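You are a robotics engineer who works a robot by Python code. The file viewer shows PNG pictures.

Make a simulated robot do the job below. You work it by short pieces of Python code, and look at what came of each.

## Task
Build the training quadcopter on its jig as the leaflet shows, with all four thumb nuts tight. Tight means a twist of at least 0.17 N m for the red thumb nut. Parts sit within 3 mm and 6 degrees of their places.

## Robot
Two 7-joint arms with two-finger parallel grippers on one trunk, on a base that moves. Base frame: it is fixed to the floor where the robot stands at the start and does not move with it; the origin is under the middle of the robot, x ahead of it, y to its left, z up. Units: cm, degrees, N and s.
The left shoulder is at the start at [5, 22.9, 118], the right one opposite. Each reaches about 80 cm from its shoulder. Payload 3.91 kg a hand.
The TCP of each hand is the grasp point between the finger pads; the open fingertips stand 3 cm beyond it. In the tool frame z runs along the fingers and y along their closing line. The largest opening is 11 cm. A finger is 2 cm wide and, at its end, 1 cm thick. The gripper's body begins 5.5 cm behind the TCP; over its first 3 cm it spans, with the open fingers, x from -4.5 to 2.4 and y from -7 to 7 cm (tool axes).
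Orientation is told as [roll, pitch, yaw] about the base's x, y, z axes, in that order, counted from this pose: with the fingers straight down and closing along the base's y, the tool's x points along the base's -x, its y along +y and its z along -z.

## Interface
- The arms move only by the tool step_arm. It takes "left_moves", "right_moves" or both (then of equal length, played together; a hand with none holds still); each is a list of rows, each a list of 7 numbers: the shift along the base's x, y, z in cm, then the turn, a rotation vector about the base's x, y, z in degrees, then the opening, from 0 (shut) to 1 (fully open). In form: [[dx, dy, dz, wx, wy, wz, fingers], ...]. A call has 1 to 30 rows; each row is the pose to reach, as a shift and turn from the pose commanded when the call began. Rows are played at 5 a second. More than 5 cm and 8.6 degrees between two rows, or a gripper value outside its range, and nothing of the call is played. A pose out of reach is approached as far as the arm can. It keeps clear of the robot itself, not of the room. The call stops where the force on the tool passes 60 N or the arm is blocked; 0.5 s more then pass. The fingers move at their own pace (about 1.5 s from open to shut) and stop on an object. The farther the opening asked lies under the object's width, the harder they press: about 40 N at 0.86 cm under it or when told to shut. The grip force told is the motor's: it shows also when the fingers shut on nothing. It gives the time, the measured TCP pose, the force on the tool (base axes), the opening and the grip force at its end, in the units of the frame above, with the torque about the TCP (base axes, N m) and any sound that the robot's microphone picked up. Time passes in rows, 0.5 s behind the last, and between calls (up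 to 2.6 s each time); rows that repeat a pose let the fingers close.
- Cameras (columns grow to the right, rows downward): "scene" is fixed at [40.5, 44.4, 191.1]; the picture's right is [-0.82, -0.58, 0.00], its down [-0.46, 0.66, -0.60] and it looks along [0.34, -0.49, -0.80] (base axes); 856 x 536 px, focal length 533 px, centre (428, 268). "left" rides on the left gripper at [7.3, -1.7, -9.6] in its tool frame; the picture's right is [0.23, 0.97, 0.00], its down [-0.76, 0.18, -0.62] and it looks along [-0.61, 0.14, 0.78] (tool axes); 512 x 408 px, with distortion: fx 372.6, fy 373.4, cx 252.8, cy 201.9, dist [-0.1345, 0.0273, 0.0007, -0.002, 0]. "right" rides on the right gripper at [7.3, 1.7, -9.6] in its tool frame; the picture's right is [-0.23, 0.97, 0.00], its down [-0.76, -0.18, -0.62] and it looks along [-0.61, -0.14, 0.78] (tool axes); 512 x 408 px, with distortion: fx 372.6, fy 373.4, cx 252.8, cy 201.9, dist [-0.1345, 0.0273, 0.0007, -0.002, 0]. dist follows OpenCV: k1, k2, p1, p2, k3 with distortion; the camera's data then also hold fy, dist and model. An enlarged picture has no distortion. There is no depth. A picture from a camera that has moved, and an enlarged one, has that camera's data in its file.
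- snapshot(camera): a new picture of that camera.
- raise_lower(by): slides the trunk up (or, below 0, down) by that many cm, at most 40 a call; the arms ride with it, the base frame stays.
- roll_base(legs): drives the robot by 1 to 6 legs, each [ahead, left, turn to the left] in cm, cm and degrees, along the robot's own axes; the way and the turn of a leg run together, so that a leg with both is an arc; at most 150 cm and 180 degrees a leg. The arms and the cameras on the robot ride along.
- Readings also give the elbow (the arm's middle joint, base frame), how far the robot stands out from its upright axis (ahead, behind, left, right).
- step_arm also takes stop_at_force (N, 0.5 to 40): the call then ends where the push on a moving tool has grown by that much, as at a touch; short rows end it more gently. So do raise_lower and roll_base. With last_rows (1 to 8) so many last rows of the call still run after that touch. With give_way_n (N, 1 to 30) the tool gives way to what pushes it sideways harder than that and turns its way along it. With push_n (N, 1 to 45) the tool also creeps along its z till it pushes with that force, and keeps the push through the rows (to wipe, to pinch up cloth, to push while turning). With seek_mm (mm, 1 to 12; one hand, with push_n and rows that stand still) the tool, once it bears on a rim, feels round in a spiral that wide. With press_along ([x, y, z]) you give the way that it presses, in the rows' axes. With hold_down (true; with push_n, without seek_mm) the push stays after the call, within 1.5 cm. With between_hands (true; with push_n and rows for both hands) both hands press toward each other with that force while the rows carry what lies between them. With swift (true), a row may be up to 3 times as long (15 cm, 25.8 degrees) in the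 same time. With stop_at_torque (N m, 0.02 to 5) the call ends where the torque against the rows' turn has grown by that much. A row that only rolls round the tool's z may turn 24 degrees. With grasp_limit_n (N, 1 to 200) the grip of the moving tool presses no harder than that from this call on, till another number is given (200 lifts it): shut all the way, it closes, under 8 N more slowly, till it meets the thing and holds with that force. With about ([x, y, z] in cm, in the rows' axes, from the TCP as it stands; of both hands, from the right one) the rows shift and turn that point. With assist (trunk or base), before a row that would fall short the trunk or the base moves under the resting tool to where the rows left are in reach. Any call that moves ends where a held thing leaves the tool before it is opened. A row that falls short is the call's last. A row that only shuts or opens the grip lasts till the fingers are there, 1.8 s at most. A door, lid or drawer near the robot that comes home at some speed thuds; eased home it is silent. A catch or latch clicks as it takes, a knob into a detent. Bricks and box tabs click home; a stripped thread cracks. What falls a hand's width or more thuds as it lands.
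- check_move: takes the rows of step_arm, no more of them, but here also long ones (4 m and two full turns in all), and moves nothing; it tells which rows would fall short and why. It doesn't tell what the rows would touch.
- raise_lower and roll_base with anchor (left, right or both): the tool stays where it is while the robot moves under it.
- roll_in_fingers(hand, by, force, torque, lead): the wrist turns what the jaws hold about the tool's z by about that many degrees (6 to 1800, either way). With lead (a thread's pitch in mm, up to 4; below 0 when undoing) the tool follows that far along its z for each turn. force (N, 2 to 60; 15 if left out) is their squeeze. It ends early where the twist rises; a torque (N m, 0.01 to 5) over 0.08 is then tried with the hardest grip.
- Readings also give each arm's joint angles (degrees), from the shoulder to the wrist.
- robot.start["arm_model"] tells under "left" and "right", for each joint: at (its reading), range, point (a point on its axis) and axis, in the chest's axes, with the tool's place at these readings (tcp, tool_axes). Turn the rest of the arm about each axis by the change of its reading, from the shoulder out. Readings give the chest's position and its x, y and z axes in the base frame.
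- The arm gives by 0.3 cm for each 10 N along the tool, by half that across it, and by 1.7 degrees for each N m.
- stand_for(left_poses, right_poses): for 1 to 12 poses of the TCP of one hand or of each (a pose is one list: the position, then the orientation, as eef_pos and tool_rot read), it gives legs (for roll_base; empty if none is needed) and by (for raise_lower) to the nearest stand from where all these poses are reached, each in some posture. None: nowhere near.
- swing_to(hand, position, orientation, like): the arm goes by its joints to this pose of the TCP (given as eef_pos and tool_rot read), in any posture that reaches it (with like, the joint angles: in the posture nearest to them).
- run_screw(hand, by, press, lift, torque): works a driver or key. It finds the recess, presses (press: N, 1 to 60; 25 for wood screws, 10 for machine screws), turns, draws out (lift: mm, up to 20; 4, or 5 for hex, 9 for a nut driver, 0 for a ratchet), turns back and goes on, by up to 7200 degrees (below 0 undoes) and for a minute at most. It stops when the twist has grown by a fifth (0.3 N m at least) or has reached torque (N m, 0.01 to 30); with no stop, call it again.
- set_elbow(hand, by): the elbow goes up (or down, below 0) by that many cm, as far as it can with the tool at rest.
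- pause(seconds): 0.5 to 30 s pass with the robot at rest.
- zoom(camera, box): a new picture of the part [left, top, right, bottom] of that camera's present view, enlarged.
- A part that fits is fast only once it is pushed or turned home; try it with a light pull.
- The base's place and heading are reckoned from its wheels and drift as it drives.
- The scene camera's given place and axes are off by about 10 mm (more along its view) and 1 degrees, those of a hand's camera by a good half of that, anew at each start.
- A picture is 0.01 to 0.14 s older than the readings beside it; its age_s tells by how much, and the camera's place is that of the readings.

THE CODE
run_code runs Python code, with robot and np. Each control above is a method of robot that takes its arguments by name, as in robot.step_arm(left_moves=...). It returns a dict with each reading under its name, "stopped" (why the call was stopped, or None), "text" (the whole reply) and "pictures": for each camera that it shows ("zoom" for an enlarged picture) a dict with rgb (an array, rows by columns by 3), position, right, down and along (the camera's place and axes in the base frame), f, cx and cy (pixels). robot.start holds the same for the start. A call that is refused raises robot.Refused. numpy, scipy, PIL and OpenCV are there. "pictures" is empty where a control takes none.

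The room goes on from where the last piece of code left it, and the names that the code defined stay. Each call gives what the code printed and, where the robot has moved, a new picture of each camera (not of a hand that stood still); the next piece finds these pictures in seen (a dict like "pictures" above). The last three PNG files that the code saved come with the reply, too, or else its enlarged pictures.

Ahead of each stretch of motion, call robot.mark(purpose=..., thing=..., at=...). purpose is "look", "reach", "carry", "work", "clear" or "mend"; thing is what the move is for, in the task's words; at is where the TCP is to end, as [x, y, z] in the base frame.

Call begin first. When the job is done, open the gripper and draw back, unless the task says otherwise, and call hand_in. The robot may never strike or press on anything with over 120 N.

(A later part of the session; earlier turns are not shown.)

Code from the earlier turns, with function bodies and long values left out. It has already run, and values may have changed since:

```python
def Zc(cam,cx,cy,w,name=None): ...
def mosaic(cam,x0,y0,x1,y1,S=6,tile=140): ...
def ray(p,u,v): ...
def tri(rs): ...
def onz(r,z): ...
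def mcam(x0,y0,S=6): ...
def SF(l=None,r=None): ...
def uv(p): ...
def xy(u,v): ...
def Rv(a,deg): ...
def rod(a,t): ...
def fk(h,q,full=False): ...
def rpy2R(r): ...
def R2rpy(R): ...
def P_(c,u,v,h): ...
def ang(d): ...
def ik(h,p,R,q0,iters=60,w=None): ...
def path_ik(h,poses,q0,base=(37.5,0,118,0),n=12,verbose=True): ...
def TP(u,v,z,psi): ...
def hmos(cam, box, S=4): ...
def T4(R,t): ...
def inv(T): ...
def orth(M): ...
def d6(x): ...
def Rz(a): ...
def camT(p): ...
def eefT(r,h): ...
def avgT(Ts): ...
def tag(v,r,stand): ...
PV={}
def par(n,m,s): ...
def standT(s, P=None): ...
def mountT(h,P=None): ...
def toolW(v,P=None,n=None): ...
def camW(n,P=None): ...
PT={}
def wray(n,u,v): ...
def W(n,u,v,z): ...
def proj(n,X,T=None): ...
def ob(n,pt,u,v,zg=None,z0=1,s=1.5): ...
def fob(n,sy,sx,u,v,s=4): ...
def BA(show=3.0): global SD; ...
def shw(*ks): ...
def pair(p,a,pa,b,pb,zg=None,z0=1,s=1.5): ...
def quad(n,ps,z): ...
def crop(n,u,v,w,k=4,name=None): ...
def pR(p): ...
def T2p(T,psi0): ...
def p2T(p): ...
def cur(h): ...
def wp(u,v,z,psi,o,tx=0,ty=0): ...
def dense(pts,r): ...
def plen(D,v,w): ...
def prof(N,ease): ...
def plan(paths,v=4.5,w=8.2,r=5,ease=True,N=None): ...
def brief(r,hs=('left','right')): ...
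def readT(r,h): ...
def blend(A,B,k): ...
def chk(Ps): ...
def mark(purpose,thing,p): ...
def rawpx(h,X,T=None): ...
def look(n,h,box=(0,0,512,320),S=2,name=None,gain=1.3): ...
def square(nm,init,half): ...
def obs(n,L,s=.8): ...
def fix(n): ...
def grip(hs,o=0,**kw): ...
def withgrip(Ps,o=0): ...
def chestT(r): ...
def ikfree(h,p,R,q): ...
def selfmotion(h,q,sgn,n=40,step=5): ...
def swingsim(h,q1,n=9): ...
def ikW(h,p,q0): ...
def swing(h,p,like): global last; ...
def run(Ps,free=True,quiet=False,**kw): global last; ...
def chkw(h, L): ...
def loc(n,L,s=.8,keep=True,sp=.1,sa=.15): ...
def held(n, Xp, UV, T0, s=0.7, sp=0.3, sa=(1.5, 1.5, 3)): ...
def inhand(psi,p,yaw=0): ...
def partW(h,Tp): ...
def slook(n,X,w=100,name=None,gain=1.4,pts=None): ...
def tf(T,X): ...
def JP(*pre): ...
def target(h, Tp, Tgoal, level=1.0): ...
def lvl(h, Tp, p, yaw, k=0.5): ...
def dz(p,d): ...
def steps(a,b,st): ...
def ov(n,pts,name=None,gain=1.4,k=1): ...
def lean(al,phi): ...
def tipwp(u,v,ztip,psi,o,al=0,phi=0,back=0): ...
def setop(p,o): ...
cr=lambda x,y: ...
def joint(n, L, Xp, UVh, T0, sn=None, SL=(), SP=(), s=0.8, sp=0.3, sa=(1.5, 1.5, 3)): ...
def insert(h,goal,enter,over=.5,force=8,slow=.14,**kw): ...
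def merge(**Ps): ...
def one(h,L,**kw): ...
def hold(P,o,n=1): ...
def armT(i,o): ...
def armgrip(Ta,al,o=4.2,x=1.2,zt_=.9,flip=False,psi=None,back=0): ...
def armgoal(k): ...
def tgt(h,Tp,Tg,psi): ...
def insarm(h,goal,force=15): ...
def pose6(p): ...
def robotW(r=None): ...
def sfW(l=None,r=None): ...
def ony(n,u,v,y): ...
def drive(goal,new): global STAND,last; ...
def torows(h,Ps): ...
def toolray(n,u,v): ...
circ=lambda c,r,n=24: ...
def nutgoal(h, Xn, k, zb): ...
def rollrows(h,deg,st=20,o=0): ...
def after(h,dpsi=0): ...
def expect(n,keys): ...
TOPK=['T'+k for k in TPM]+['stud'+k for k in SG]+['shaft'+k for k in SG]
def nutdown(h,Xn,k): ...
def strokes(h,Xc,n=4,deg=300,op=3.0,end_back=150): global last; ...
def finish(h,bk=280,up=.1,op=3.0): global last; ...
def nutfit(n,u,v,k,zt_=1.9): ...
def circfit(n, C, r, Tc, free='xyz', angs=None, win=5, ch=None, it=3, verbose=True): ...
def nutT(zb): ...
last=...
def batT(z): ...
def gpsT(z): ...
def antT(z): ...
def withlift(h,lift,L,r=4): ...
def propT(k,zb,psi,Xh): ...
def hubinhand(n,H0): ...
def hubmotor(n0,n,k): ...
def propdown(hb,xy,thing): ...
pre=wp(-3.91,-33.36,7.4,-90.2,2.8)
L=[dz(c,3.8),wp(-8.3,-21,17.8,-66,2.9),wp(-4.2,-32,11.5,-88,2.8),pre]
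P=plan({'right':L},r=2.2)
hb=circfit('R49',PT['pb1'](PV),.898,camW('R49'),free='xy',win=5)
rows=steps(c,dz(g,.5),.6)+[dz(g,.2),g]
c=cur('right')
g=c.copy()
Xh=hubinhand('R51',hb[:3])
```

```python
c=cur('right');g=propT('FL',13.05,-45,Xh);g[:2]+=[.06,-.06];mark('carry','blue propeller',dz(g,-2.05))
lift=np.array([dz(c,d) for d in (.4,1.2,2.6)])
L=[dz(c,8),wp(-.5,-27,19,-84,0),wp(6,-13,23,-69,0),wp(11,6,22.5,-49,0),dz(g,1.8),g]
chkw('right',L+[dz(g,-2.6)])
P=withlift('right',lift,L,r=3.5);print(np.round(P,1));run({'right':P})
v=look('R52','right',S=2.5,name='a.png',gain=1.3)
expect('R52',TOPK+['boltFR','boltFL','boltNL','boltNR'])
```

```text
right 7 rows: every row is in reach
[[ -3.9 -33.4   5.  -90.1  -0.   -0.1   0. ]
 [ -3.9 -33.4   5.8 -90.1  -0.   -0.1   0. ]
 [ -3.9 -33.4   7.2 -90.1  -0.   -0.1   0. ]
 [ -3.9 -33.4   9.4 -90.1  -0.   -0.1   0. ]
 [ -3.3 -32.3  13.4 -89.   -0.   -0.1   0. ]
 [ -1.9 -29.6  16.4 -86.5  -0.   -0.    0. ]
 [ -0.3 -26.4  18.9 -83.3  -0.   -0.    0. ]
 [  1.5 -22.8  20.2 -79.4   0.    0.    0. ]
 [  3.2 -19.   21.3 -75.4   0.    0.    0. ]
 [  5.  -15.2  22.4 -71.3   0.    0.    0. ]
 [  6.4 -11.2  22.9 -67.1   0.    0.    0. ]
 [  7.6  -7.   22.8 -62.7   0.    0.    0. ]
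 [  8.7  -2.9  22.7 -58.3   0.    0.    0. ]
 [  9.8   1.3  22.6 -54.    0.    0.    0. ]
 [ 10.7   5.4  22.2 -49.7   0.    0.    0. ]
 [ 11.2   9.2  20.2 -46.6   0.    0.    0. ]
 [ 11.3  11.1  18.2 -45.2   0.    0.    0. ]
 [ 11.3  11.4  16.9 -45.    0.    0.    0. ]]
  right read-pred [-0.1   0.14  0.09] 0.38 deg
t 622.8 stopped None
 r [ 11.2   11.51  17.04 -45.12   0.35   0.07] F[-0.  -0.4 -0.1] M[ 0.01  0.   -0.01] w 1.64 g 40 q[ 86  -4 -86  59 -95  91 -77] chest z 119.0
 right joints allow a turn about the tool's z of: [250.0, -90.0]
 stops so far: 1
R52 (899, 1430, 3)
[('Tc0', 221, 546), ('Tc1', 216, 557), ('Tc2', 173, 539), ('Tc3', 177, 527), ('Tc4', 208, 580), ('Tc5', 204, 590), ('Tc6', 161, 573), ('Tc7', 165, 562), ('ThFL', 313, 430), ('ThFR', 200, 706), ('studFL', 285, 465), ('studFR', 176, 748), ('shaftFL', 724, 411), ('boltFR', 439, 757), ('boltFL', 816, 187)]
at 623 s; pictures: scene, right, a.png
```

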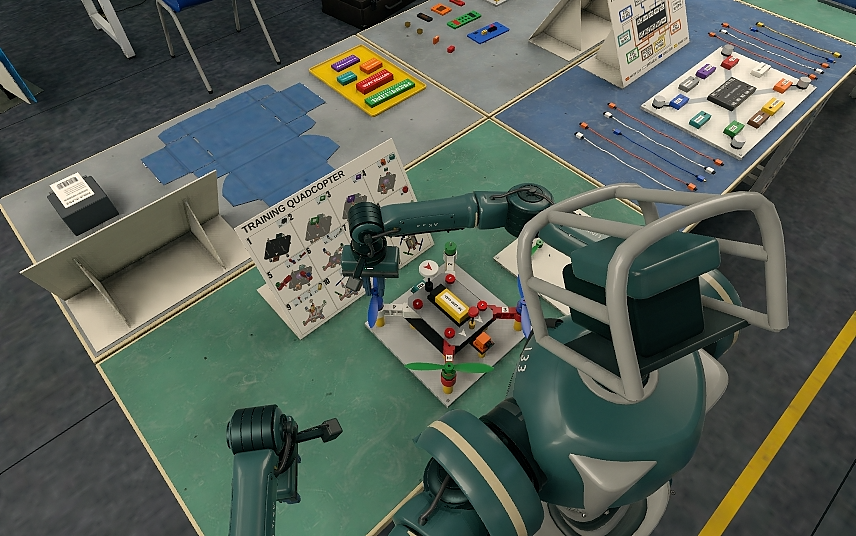

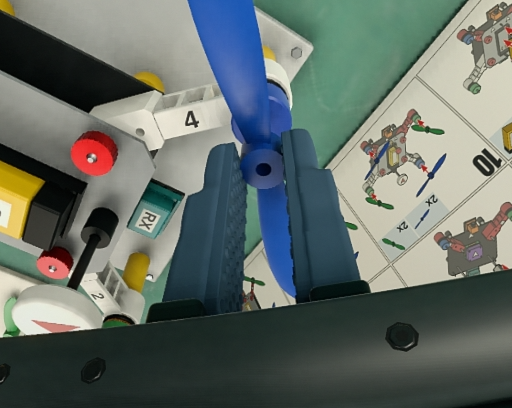

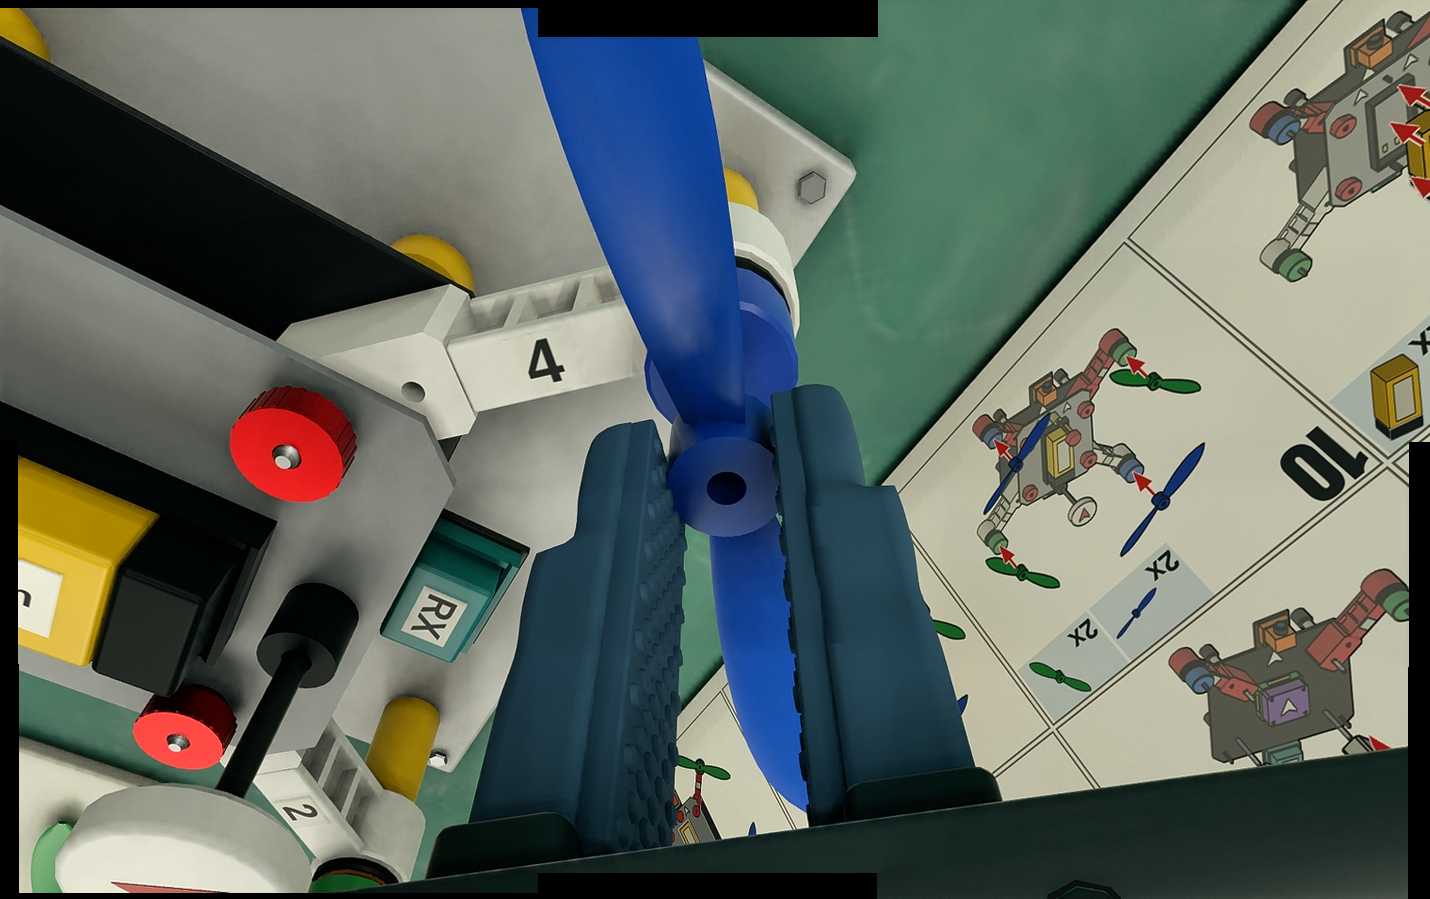

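```python
loc('R52',[([5.03,4.96,10.45],283,461),([4.97,-5.04,10.45],175,746),('boltFR',439,759),('boltFL',813,187)],keep=False)
hb,m=hubmotor('R52','R53','FL')
```

```text
R52 dv [-0.11  0.07 -0.12  0.05  0.39  0.12] res [[1.5, 1.4], [-1.7, -0.1], [0.2, -1.2], [-0.1, -0.8]]
fix right [ 11.37  11.44  17.1  -45.2    0.47   0.38   0.  ]
R53 (613, 615, 3)
R53 [11.426, 11.343, 14.608, 0.298] n 72 med 0.13
hub [11.43 11.34 14.61] [11.43 11.34 14.61  0.3 ] in tool [-0.13 -0.03  2.49]
[11.32 11.32 12.04]
R53 [11.334, 11.372, 10.88, 1.39] n 45 med 0.48
at 623 s; pictures: a.png, b.png
```

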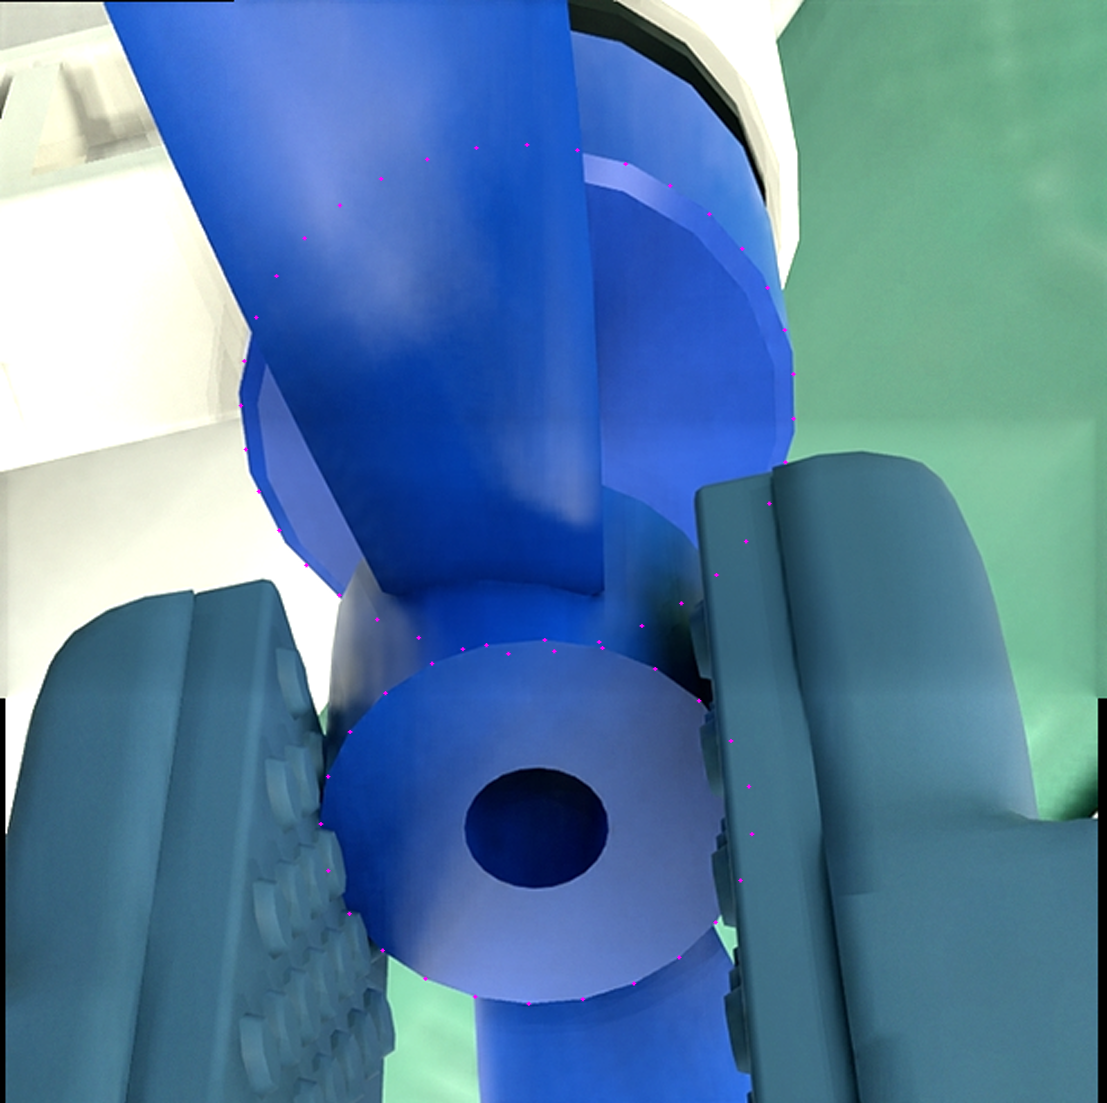

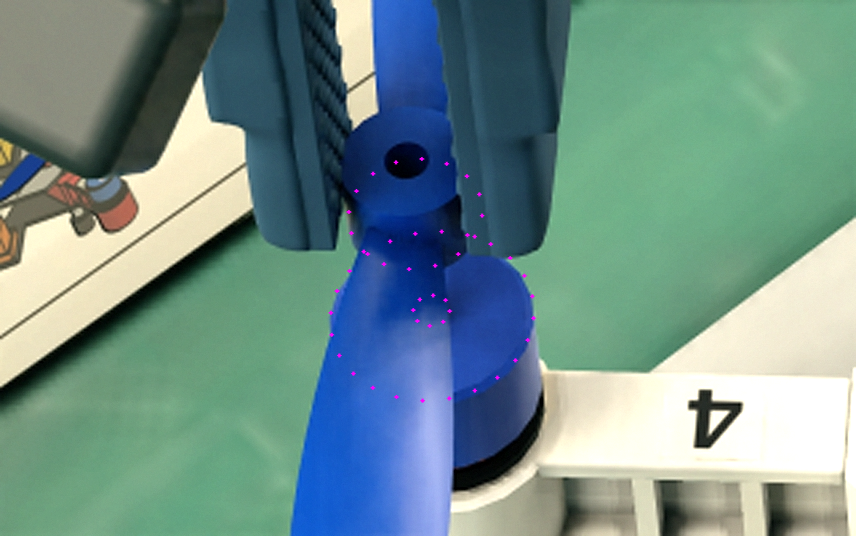

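```python
print(proj('s1',hb[:3]))
propdown(hb,(11.345,11.36),'blue propeller')
v=look('R54','right',box=(205,80,325,200),S=5,name='a.png',gain=1.9)
slook('s1',[11.3,11.3,12],40,'b.png',gain=1.8)
```

```text
[406.34 153.8 ]
16 rows; goal [ 11.29  11.45  14.89 -45.2    0.23   0.19   0.  ]
  right read-pred [-0.12  0.09  0.57] 0.54 deg
t 626.2 stopped stopped in row 15 (right hand): the force on the tool changed by as much as was asked; the commanded pose now lies on the row's line, as far along as the tool got
 r [ 11.17  11.55  14.97 -45.01  -0.07  -0.21] F[ 0.3 -0.6  0.4] M[-0.01  0.08 -0.04] w 1.64 g 40 q[ 84  -4 -88  59 -96  89 -77] chest z 119.0
 right joints allow a turn about the tool's z of: [250.0, -90.0]
 heard: snap
 stops so far: 1
 stopped in row 15 (right hand): the force on the tool changed by as much as was asked; the commanded pose now lies on the row's line, as far along as the tool got
hub top [11.25 11.43 12.47]
R54 (613, 615, 3)
at 626 s; pictures: scene, right, a.png, b.png
```

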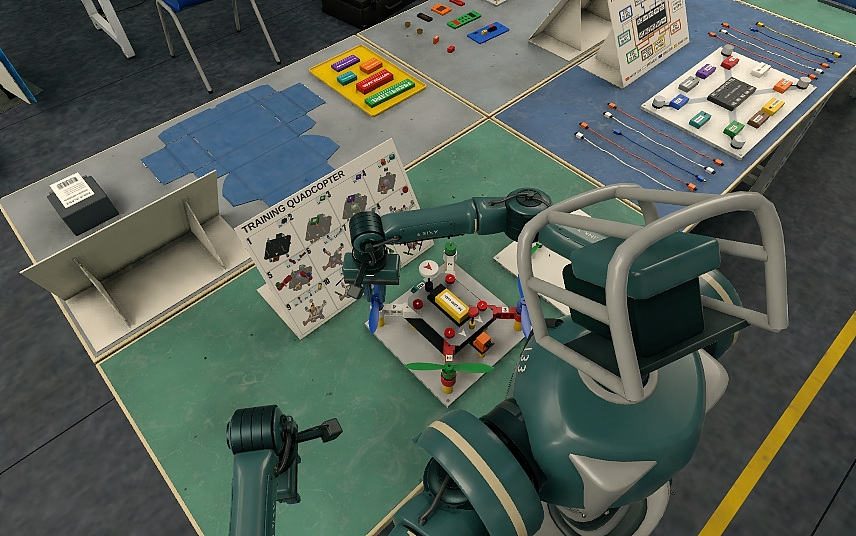

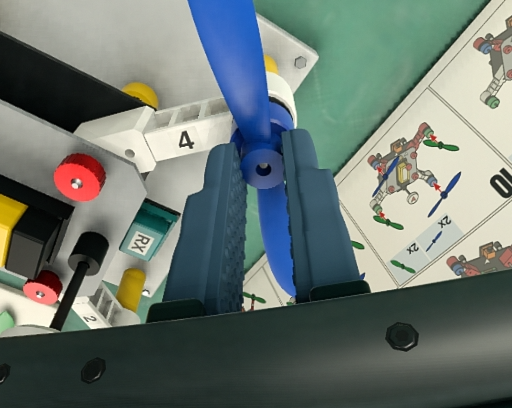

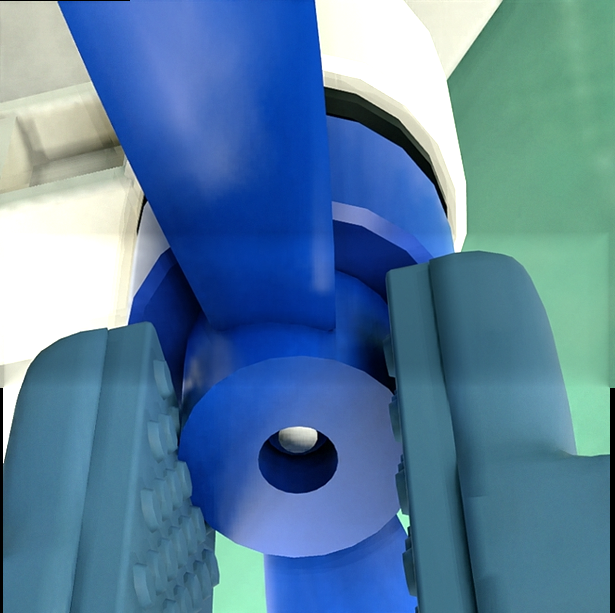

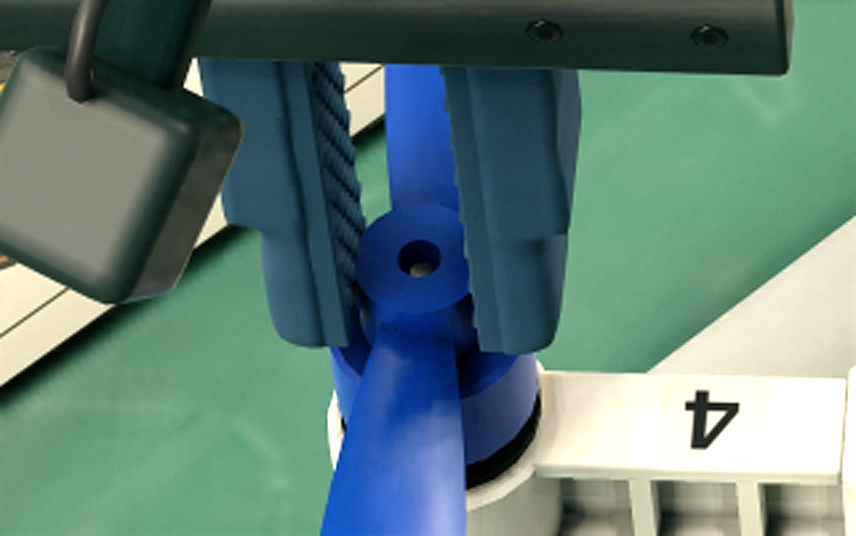

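```python
c=cur('right');mark('clear','blue propeller',dz(c,4))
run({'right':np.array([setop(c,3.0)])},quiet=True)
c=cur('right');pre=wp(1.45,-34.26,7.4,-84.8,2.8)
L=[dz(c,4),wp(11,5,22,-49,3),wp(8,-10,22,-61,2.9),wp(2,-32,12,-82,2.8),pre];chkw('right',L+[dz(pre,-3.2)])
P=plan({'right':L},r=2.5);print(np.round(P['right'],1))
mark('reach','green propeller',dz(pre,-2.9));run(P)
v=look('R55','right',S=2.5,name='a.png',gain=1.0)
expect('R55',['bbFR','bbNR','bbFL','pg1'])
slook('s1',[8,6,12],140,'b.png',gain=1.5)
```

```text
right 6 rows: every row is in reach
[[ 11.2  11.5  17.2 -45.   -0.1  -0.2   3. ]
 [ 11.1   8.6  20.3 -46.8  -0.   -0.1   3. ]
 [ 10.8   4.4  21.8 -49.5  -0.   -0.    3. ]
 [ 10.    0.1  22.  -53.    0.    0.    3. ]
 [  9.1  -4.3  22.  -56.5   0.    0.    2.9]
 [  8.2  -8.7  21.9 -60.    0.    0.    2.9]
 [  7.2 -12.9  20.7 -63.7   0.    0.    2.9]
 [  6.1 -16.8  18.9 -67.5   0.    0.    2.9]
 [  5.1 -20.8  17.1 -71.3   0.    0.    2.9]
 [  4.  -24.7  15.3 -75.1   0.    0.    2.8]
 [  2.9 -28.7  13.5 -78.8   0.    0.    2.8]
 [  1.9 -32.3  11.1 -82.4   0.    0.    2.8]
 [  1.6 -33.7   8.6 -84.1   0.    0.    2.8]
 [  1.4 -34.3   7.4 -84.8   0.    0.    2.8]]
  right read-pred [ 0.12 -0.17 -0.12] 0.22 deg
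t 630.1 stopped None
 r [  1.57 -34.43   7.28 -84.81   0.08   0.21] F[ 0.1  0.  -0.7] M[-0.02  0.01 -0.02] w 2.84 g 0 q[ 71  67 -85  92 -98  78 -74] chest z 119.0
 right joints allow a turn about the tool's z of: [240.0, -90.0]
 stops so far: 1
R55 (899, 1430, 3)
[('bbFR', 957, 884), ('pg1', 719, 389)]
at 630 s; pictures: scene, right, a.png, b.png
```

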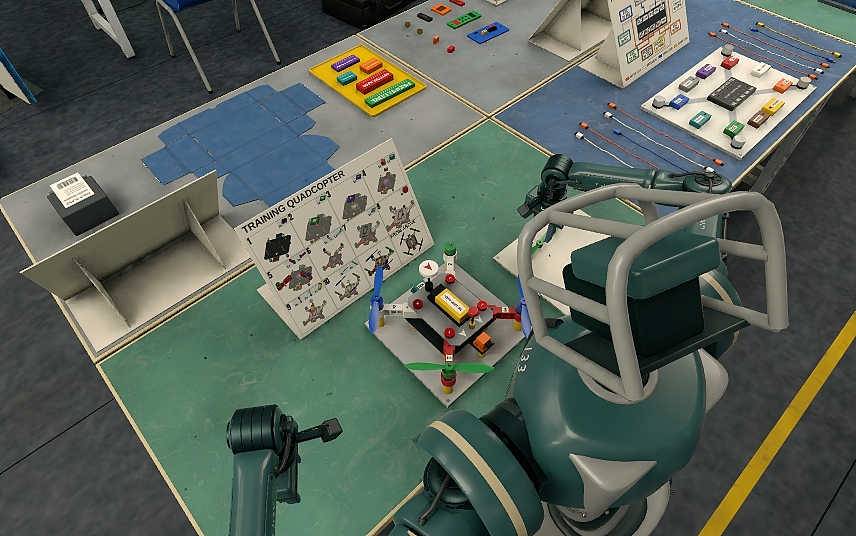

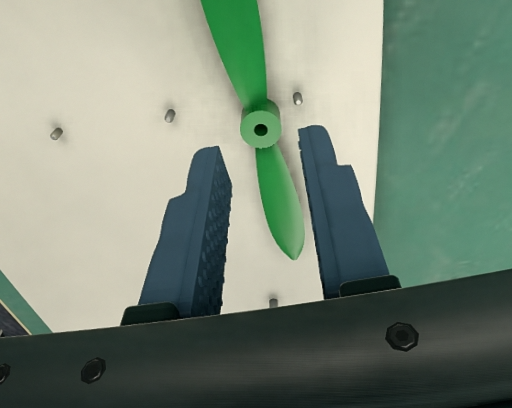

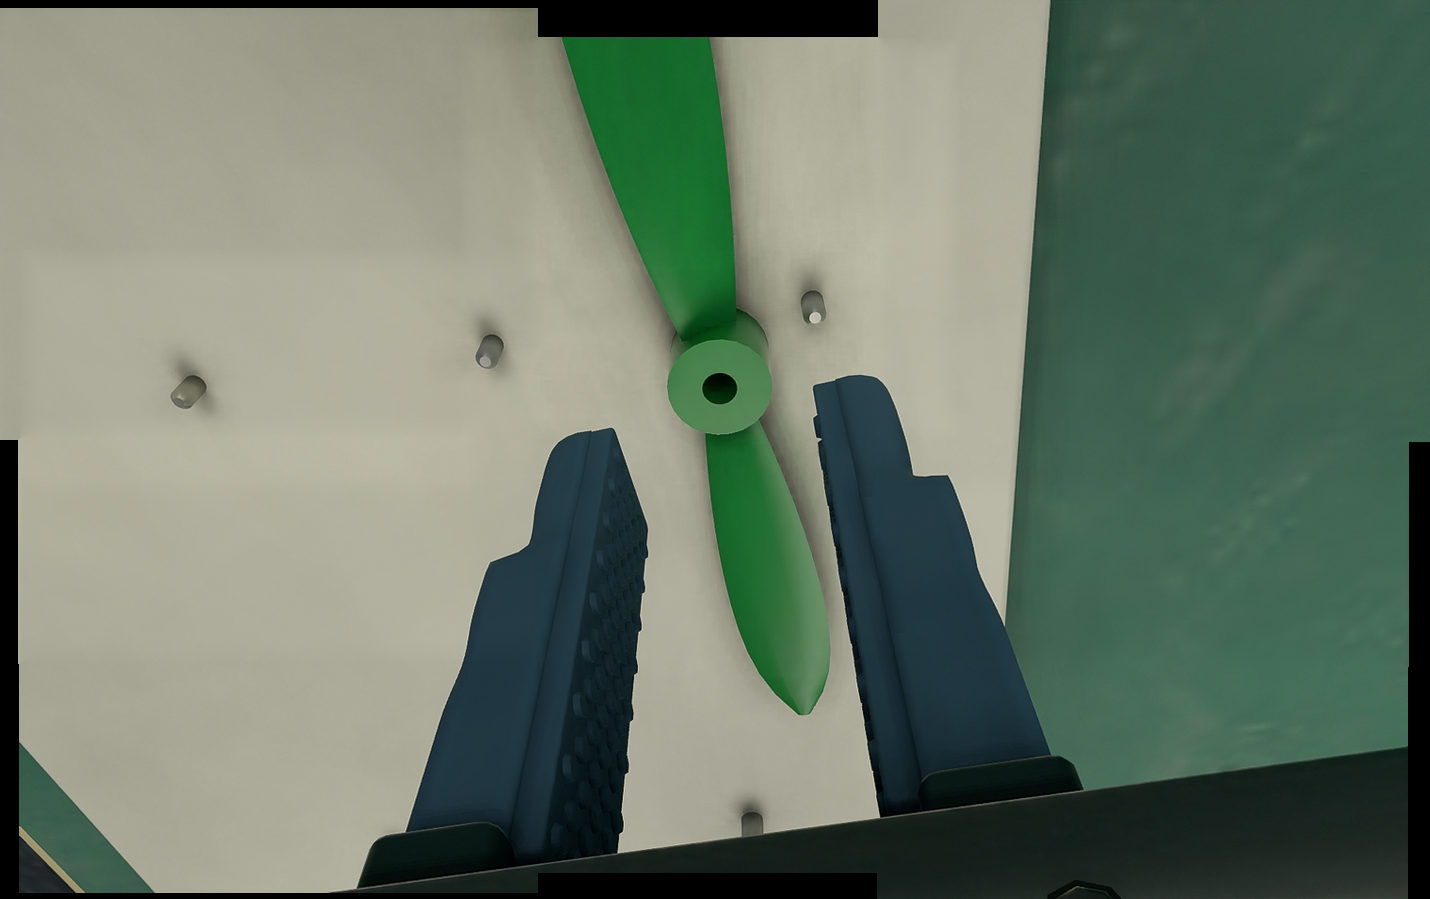

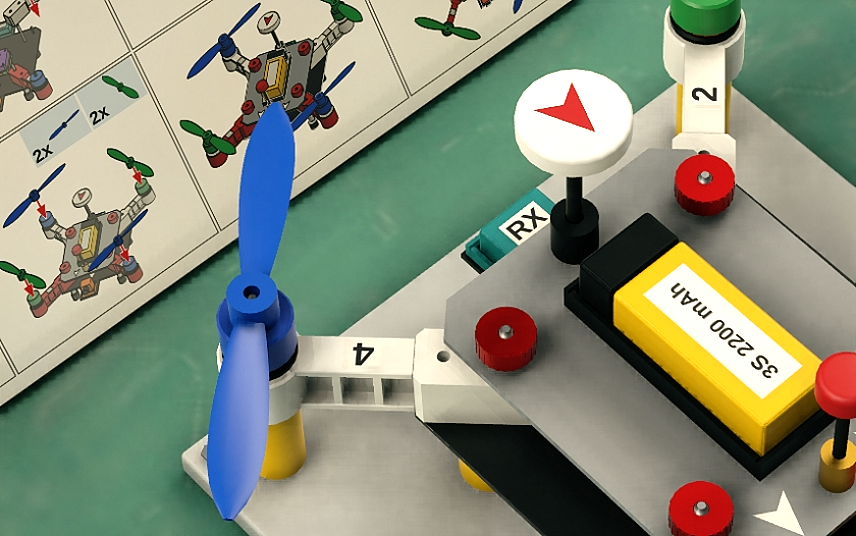

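```python
loc('R55',[('pg1',719.7,388.5),([3.21,-33.52,1.4],815,317.5),([-2.62,-33.52,1.4],485,361),([-8.43,-33.51,1.4],180,401)],keep=False)
hb=circfit('R55',PT['pg1'](PV),.898,camW('R55'),free='xy',win=5)
g=wp(hb[0],hb[1],4.58,-84.8,2.8);mark('reach','green propeller',g)
c=cur('right');rows=steps(c,dz(g,.5),.6)+[dz(g,.2),g]
run({'right':np.array(rows)},stop_at_force=3)
if not last['stopped']: grip(['right'])
Xh=hubinhand('R56',hb[:3])
```

```text
R55 dv [-0.    0.01 -0.03  0.05  0.   -0.06] res [[-0.3, -0.1], [0.1, -0.2], [0.4, 0.1], [-0.2, 0.2]]
fix right [  1.55 -34.36   7.35 -84.73   0.04   0.2    2.8 ]
R55 [1.46, -34.252, 2.117, 0.898] n 72 med 0.24
  right read-pred [ 0.1   0.01 -0.  ] 0.22 deg
t 631.6 stopped None
 r [  1.56 -34.25   4.58 -84.71  -0.02   0.2 ] F[-0.8 -0.7  2. ] M[-0.05  0.   -0.01] w 2.84 g 0 q[ 68  66 -86  90 -99  75 -74] chest z 119.0
 right joints allow a turn about the tool's z of: [240.0, -90.0]
 stops so far: 1
  right read-pred [-0.01  0.15 -0.02] 0.22 deg
t 632.4 stopped None
 r [  1.45 -34.11   4.56 -84.81  -0.08  -0.21] F[ 0.1 -0.9  2.7] M[-0.01 -0.01  0.  ] w 1.62 g 39 q[ 68  66 -86  90 -99  74 -74] chest z 119.0
 right joints allow a turn about the tool's z of: [240.0, -90.0]
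 stops so far: 1
R56 (560, 660, 3)
R56 [1.469, -34.214, 2.082, 0.898] n 67 med 0.24
R56 [1.468, -34.214, 2.082, 0.298] n 72 med 0.04
hub top in tool [-0.03 -0.01  2.49]
at 632 s; pictures: scene, right, a.png
```

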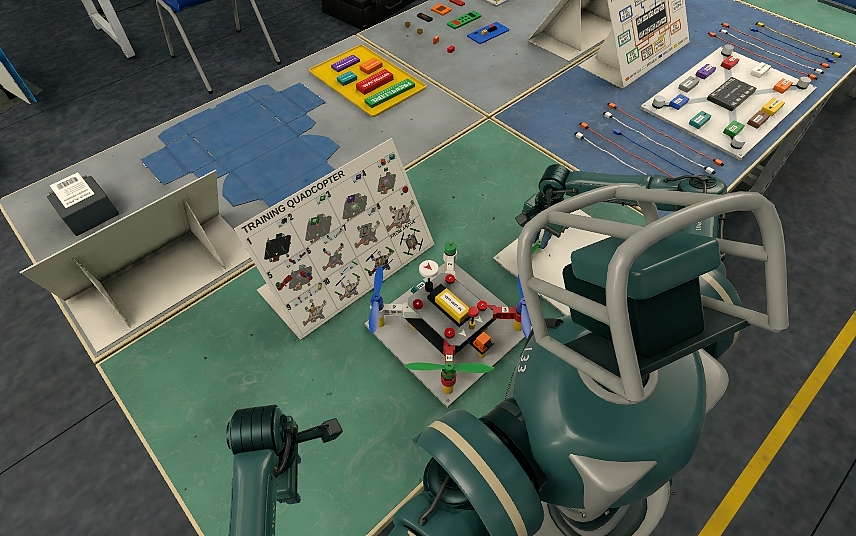

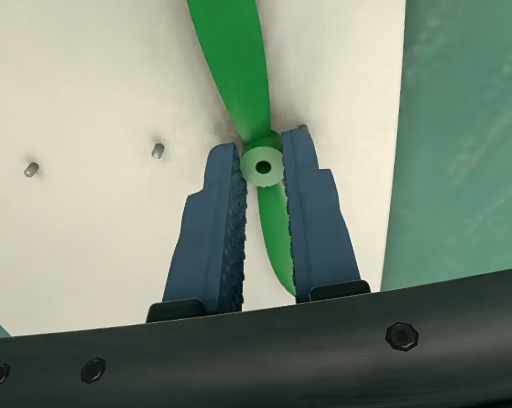

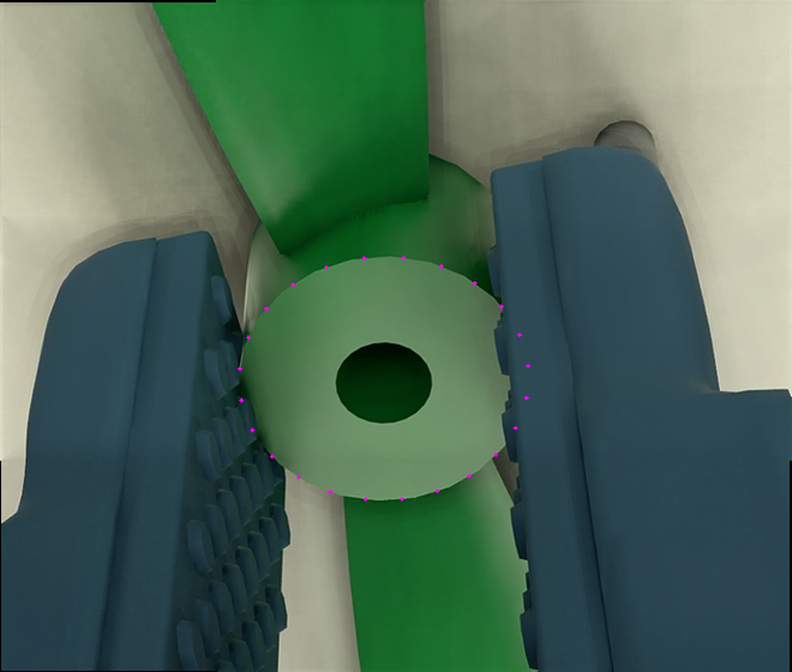

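```python
c=cur('right');g=propT('FR',13.05,-135,Xh);g[:2]+=[-.05,-.06];mark('carry','green propeller',dz(g,-2.05))
lift=np.array([dz(c,d) for d in (.4,1.2,2.6)])
L=[dz(c,7.5),wp(4.2,-27.5,18,-98,0),wp(10.2,-14,19.3,-129,0),dz(g,1.5),g]
chkw('right',L+[dz(g,-2.6)])
P=withlift('right',lift,L,r=3);print(np.round(P,1));run({'right':P})
v=look('R57','right',S=2.5,name='a.png',gain=1.3)
expect('R57',TOPK+['boltFR','boltFL','boltNL','boltNR','bbFL','bbNL'])
```

```text
right 6 rows: every row is in reach
[[   1.5  -34.3    5.   -84.8    0.     0.     0. ]
 [   1.5  -34.3    5.8  -84.8    0.     0.     0. ]
 [   1.5  -34.3    7.2  -84.8    0.     0.     0. ]
 [   1.5  -34.2    9.2  -84.8    0.     0.     0. ]
 [   2.   -33.    13.   -87.3    0.     0.     0. ]
 [   3.2  -30.1   15.7  -93.     0.     0.     0. ]
 [   4.5  -26.8   17.8  -99.6    0.     0.     0. ]
 [   6.   -23.5   18.4 -107.2    0.     0.     0. ]
 [   7.4  -20.2   18.7 -114.7    0.     0.     0. ]
 [   8.9  -17.    19.  -122.2    0.     0.     0. ]
 [  10.3  -13.7   19.1 -129.7    0.     0.     0. ]
 [  11.2  -11.6   18.1 -134.4    0.     0.     0. ]
 [  11.3  -11.3   16.9 -135.     0.     0.     0. ]]
  right read-pred [-0.11  0.18 -0.02] 0.16 deg
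t 635.5 stopped None
 r [  11.21  -11.17   16.92 -134.92    0.     -0.14] F[-0.2  1.2 -0.2] M[ 0.   -0.04 -0.02] w 1.62 g 40 q[ 84  32 -83  82 -95  93   0] chest z 119.0
 right joints allow a turn about the tool's z of: [170.0, -170.0]
 stops so far: 1
R57 (899, 1430, 3)
[('Tc0', 13, 316), ('Tc1', 35, 326), ('Tc2', 27, 366), ('Tc3', 6, 356), ('Tc4', 78, 347), ('Tc5', 99, 356), ('Tc6', 90, 394), ('Tc7', 69, 385), ('TtR', 84, 724), ('TwRo', 126, 696), ('TwRi', 66, 674), ('TnR', 93, 695), ('ThFR', 317, 421), ('ThNR', 201, 700), ('studFR', 288, 457), ('studNR', 176, 743), ('shaftFR', 732, 402), ('boltFR', 822, 180), ('boltNR', 440, 754), ('bbFL', 947, 532), ('bbNL', 617, 874)]
at 635 s; pictures: scene, right, a.png
```

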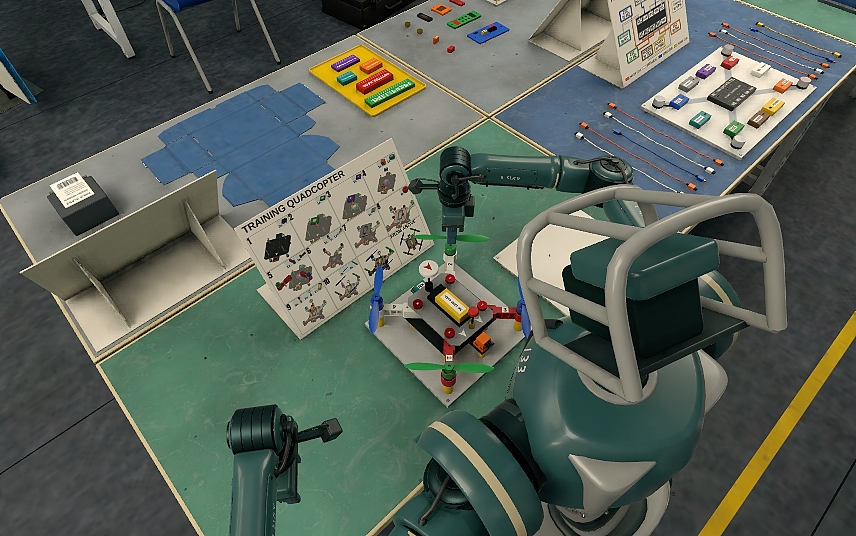

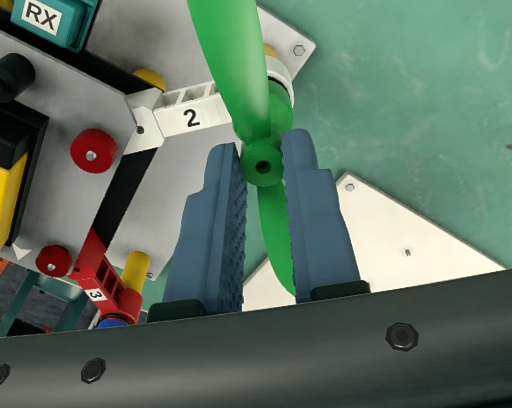

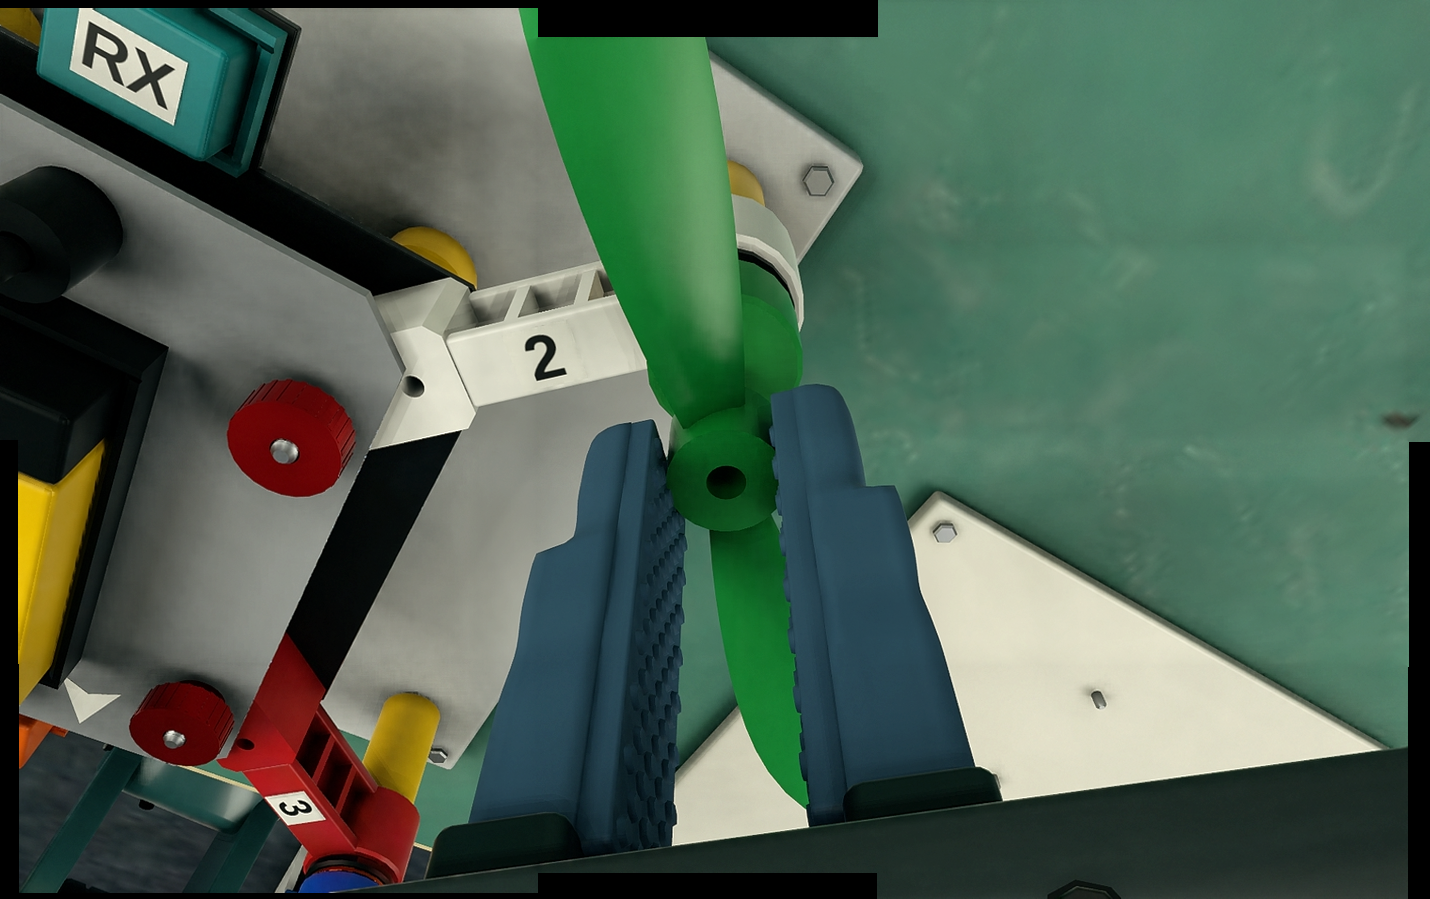

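```python
loc('R57',[('studFR',281,455),('studNR',171,742),('TtR',80,723),('TwRo',122,695),('boltFR',819,180.5),('boltNR',439,755),('bbFL',945.5,533)],keep=False)
hb,m=hubmotor('R57','R58','FR')
```

```text
R57 dv [-0.08  0.12  0.02  0.15  0.19  0.02] res [[0.6, 0.4], [0.4, 0.3], [0.2, 0.2], [-0.3, -0.1], [-0.1, -1.0], [-0.9, -0.5], [-0.3, 0.5]]
fix right [  11.26  -11.36   16.89 -134.95    0.26   -0.14    0.  ]
R58 (613, 615, 3)
R58 [11.243, -11.36, 14.398, 0.298] n 72 med 0.13
hub [ 11.24 -11.36  14.4 ] [ 11.24 -11.36  14.4    0.3 ] in tool [-0.03 -0.01  2.49]
[ 11.34 -11.3   12.06]
R58 [11.367, -11.281, 10.88, 1.39] n 45 med 0.64
at 635 s; pictures: a.png, b.png
```

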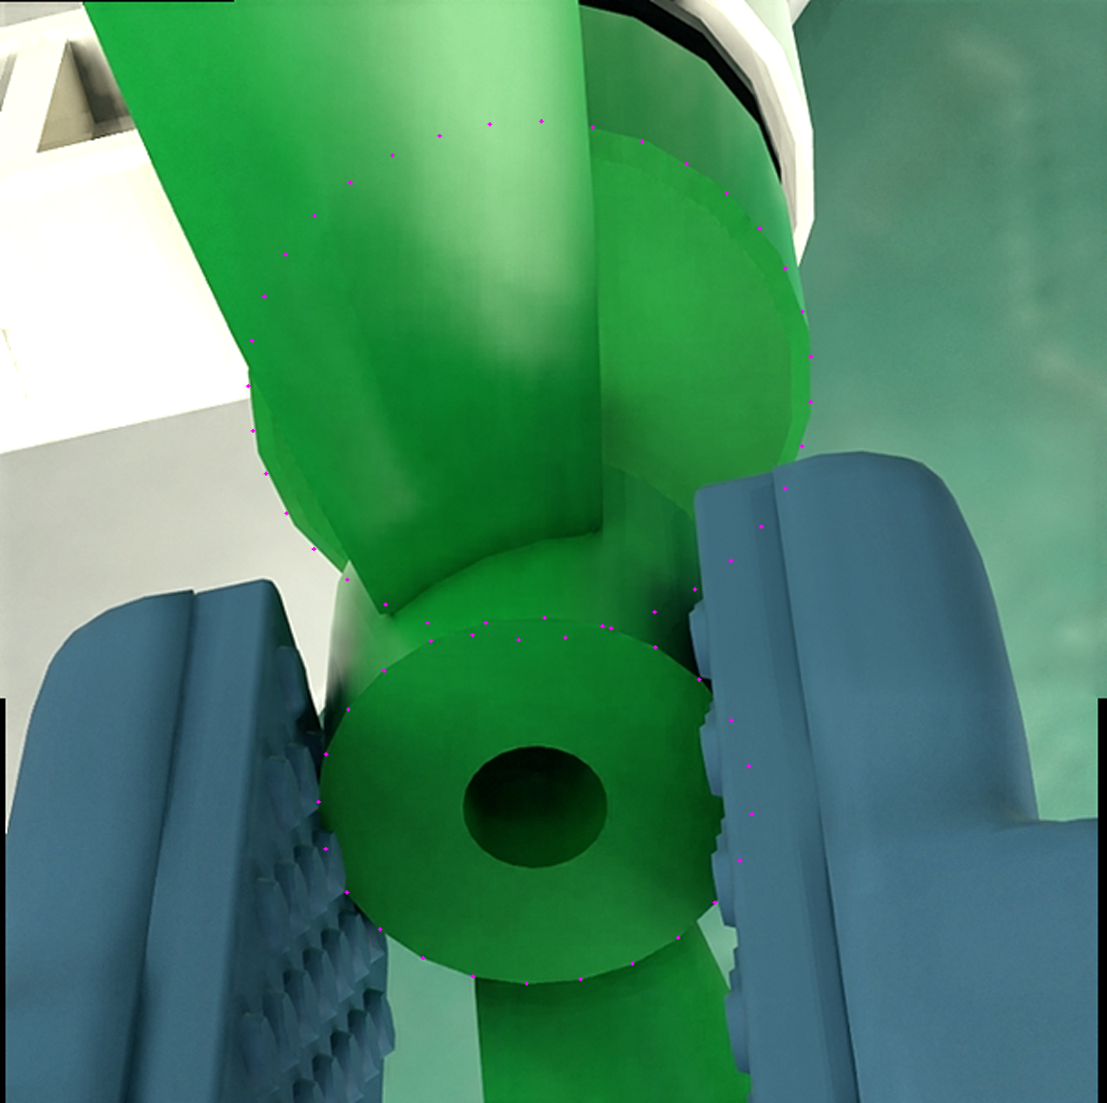

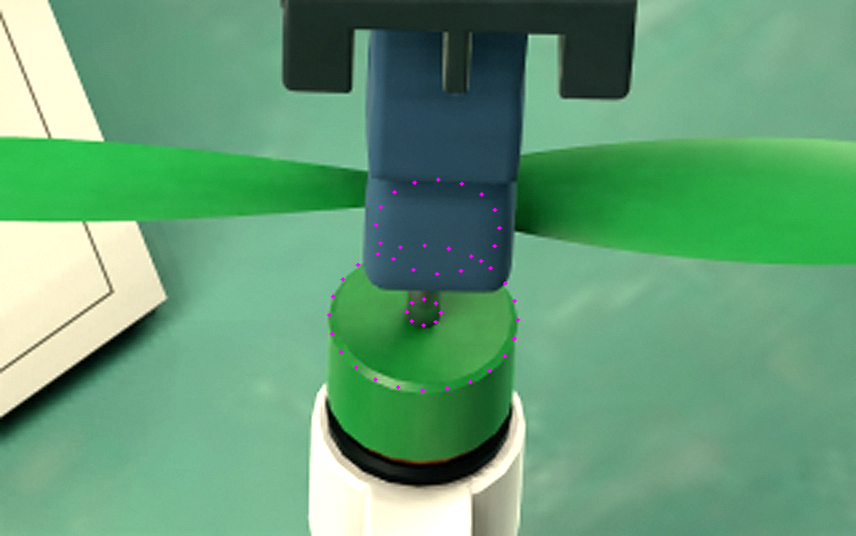

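```python
propdown(hb,(11.365,-11.285),'green propeller')
v=look('R59','right',box=(205,80,325,200),S=5,name='a.png',gain=1.9)
```

```text
16 rows; goal [  11.39  -11.28   14.89 -134.95    0.13   -0.07    0.  ]
  right read-pred [-0.1  -0.02  0.35] 0.44 deg
t 639.4 stopped stopped in row 16 (right hand): the force on the tool changed by as much as was asked; the commanded pose now lies on the row's line, as far along as the tool got
 r [  11.28  -11.3    14.74 -134.91   -0.21    0.21] F[ 0.6 -0.3 -0.3] M[0.04 0.01 0.01] w 1.62 g 40 q[ 82  31 -84  81 -97  91  -1] chest z 118.9
 right joints allow a turn about the tool's z of: [170.0, -170.0]
 heard: snap
 stops so far: 1
 stopped in row 16 (right hand): the force on the tool changed by as much as was asked; the commanded pose now lies on the row's line, as far along as the tool got
hub top [ 11.25 -11.33  12.25]
R59 (613, 615, 3)
at 639 s; pictures: scene, right, a.png
```

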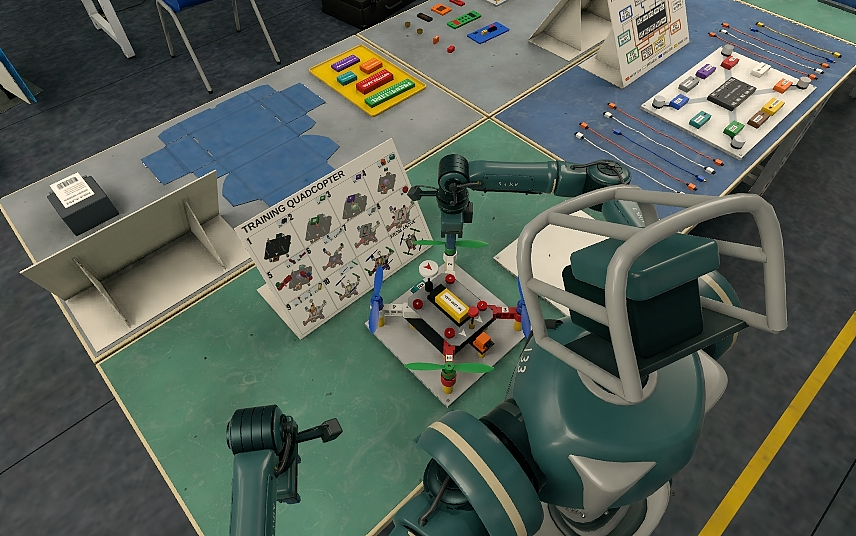

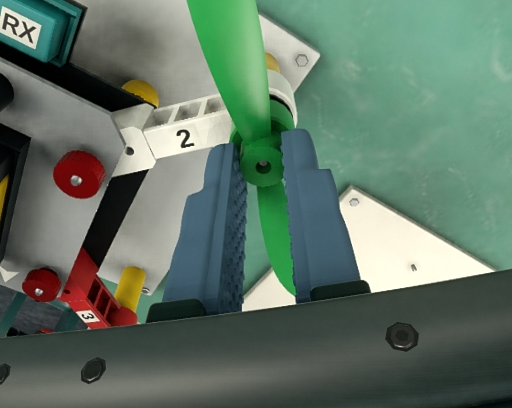

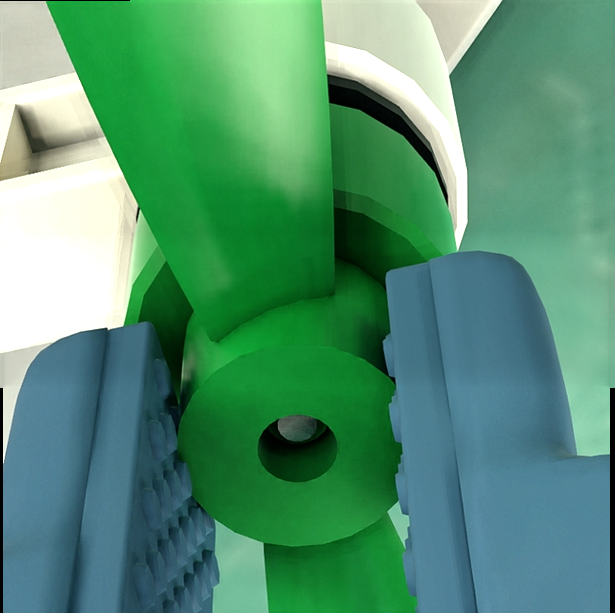

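```python
c=cur('right');end=wp(2,-36,27,-135,8);mark('clear','green propeller',end)
run({'right':np.array([setop(c,3.2)])},quiet=True)
c=cur('right');L=[dz(c,5),wp(9,-19,24,-135,6),end];chkw('right',L)
run(plan({'right':L},r=2.5))
slook('sZ',[0,0,9],230,'a.png',gain=1.4)
slook('s1',[6.8,0,15],50,'b.png',gain=1.2)
```

```text
right 3 rows: every row is in reach
  right read-pred [ 0.2   0.06 -0.06] 0.35 deg
t 642.6 stopped None
 r [   2.2   -35.94   26.94 -135.32   -0.     -0.14] F[ 1.  -0.9  0.1] M[-0.07 -0.01  0.02] w 8.02 g 0 q[ 91  67 -75  90 -90 106 -27] chest z 118.9
 right joints allow a turn about the tool's z of: [190.0, -140.0]
 stops so far: 1
at 643 s; pictures: scene, right, a.png, b.png
```

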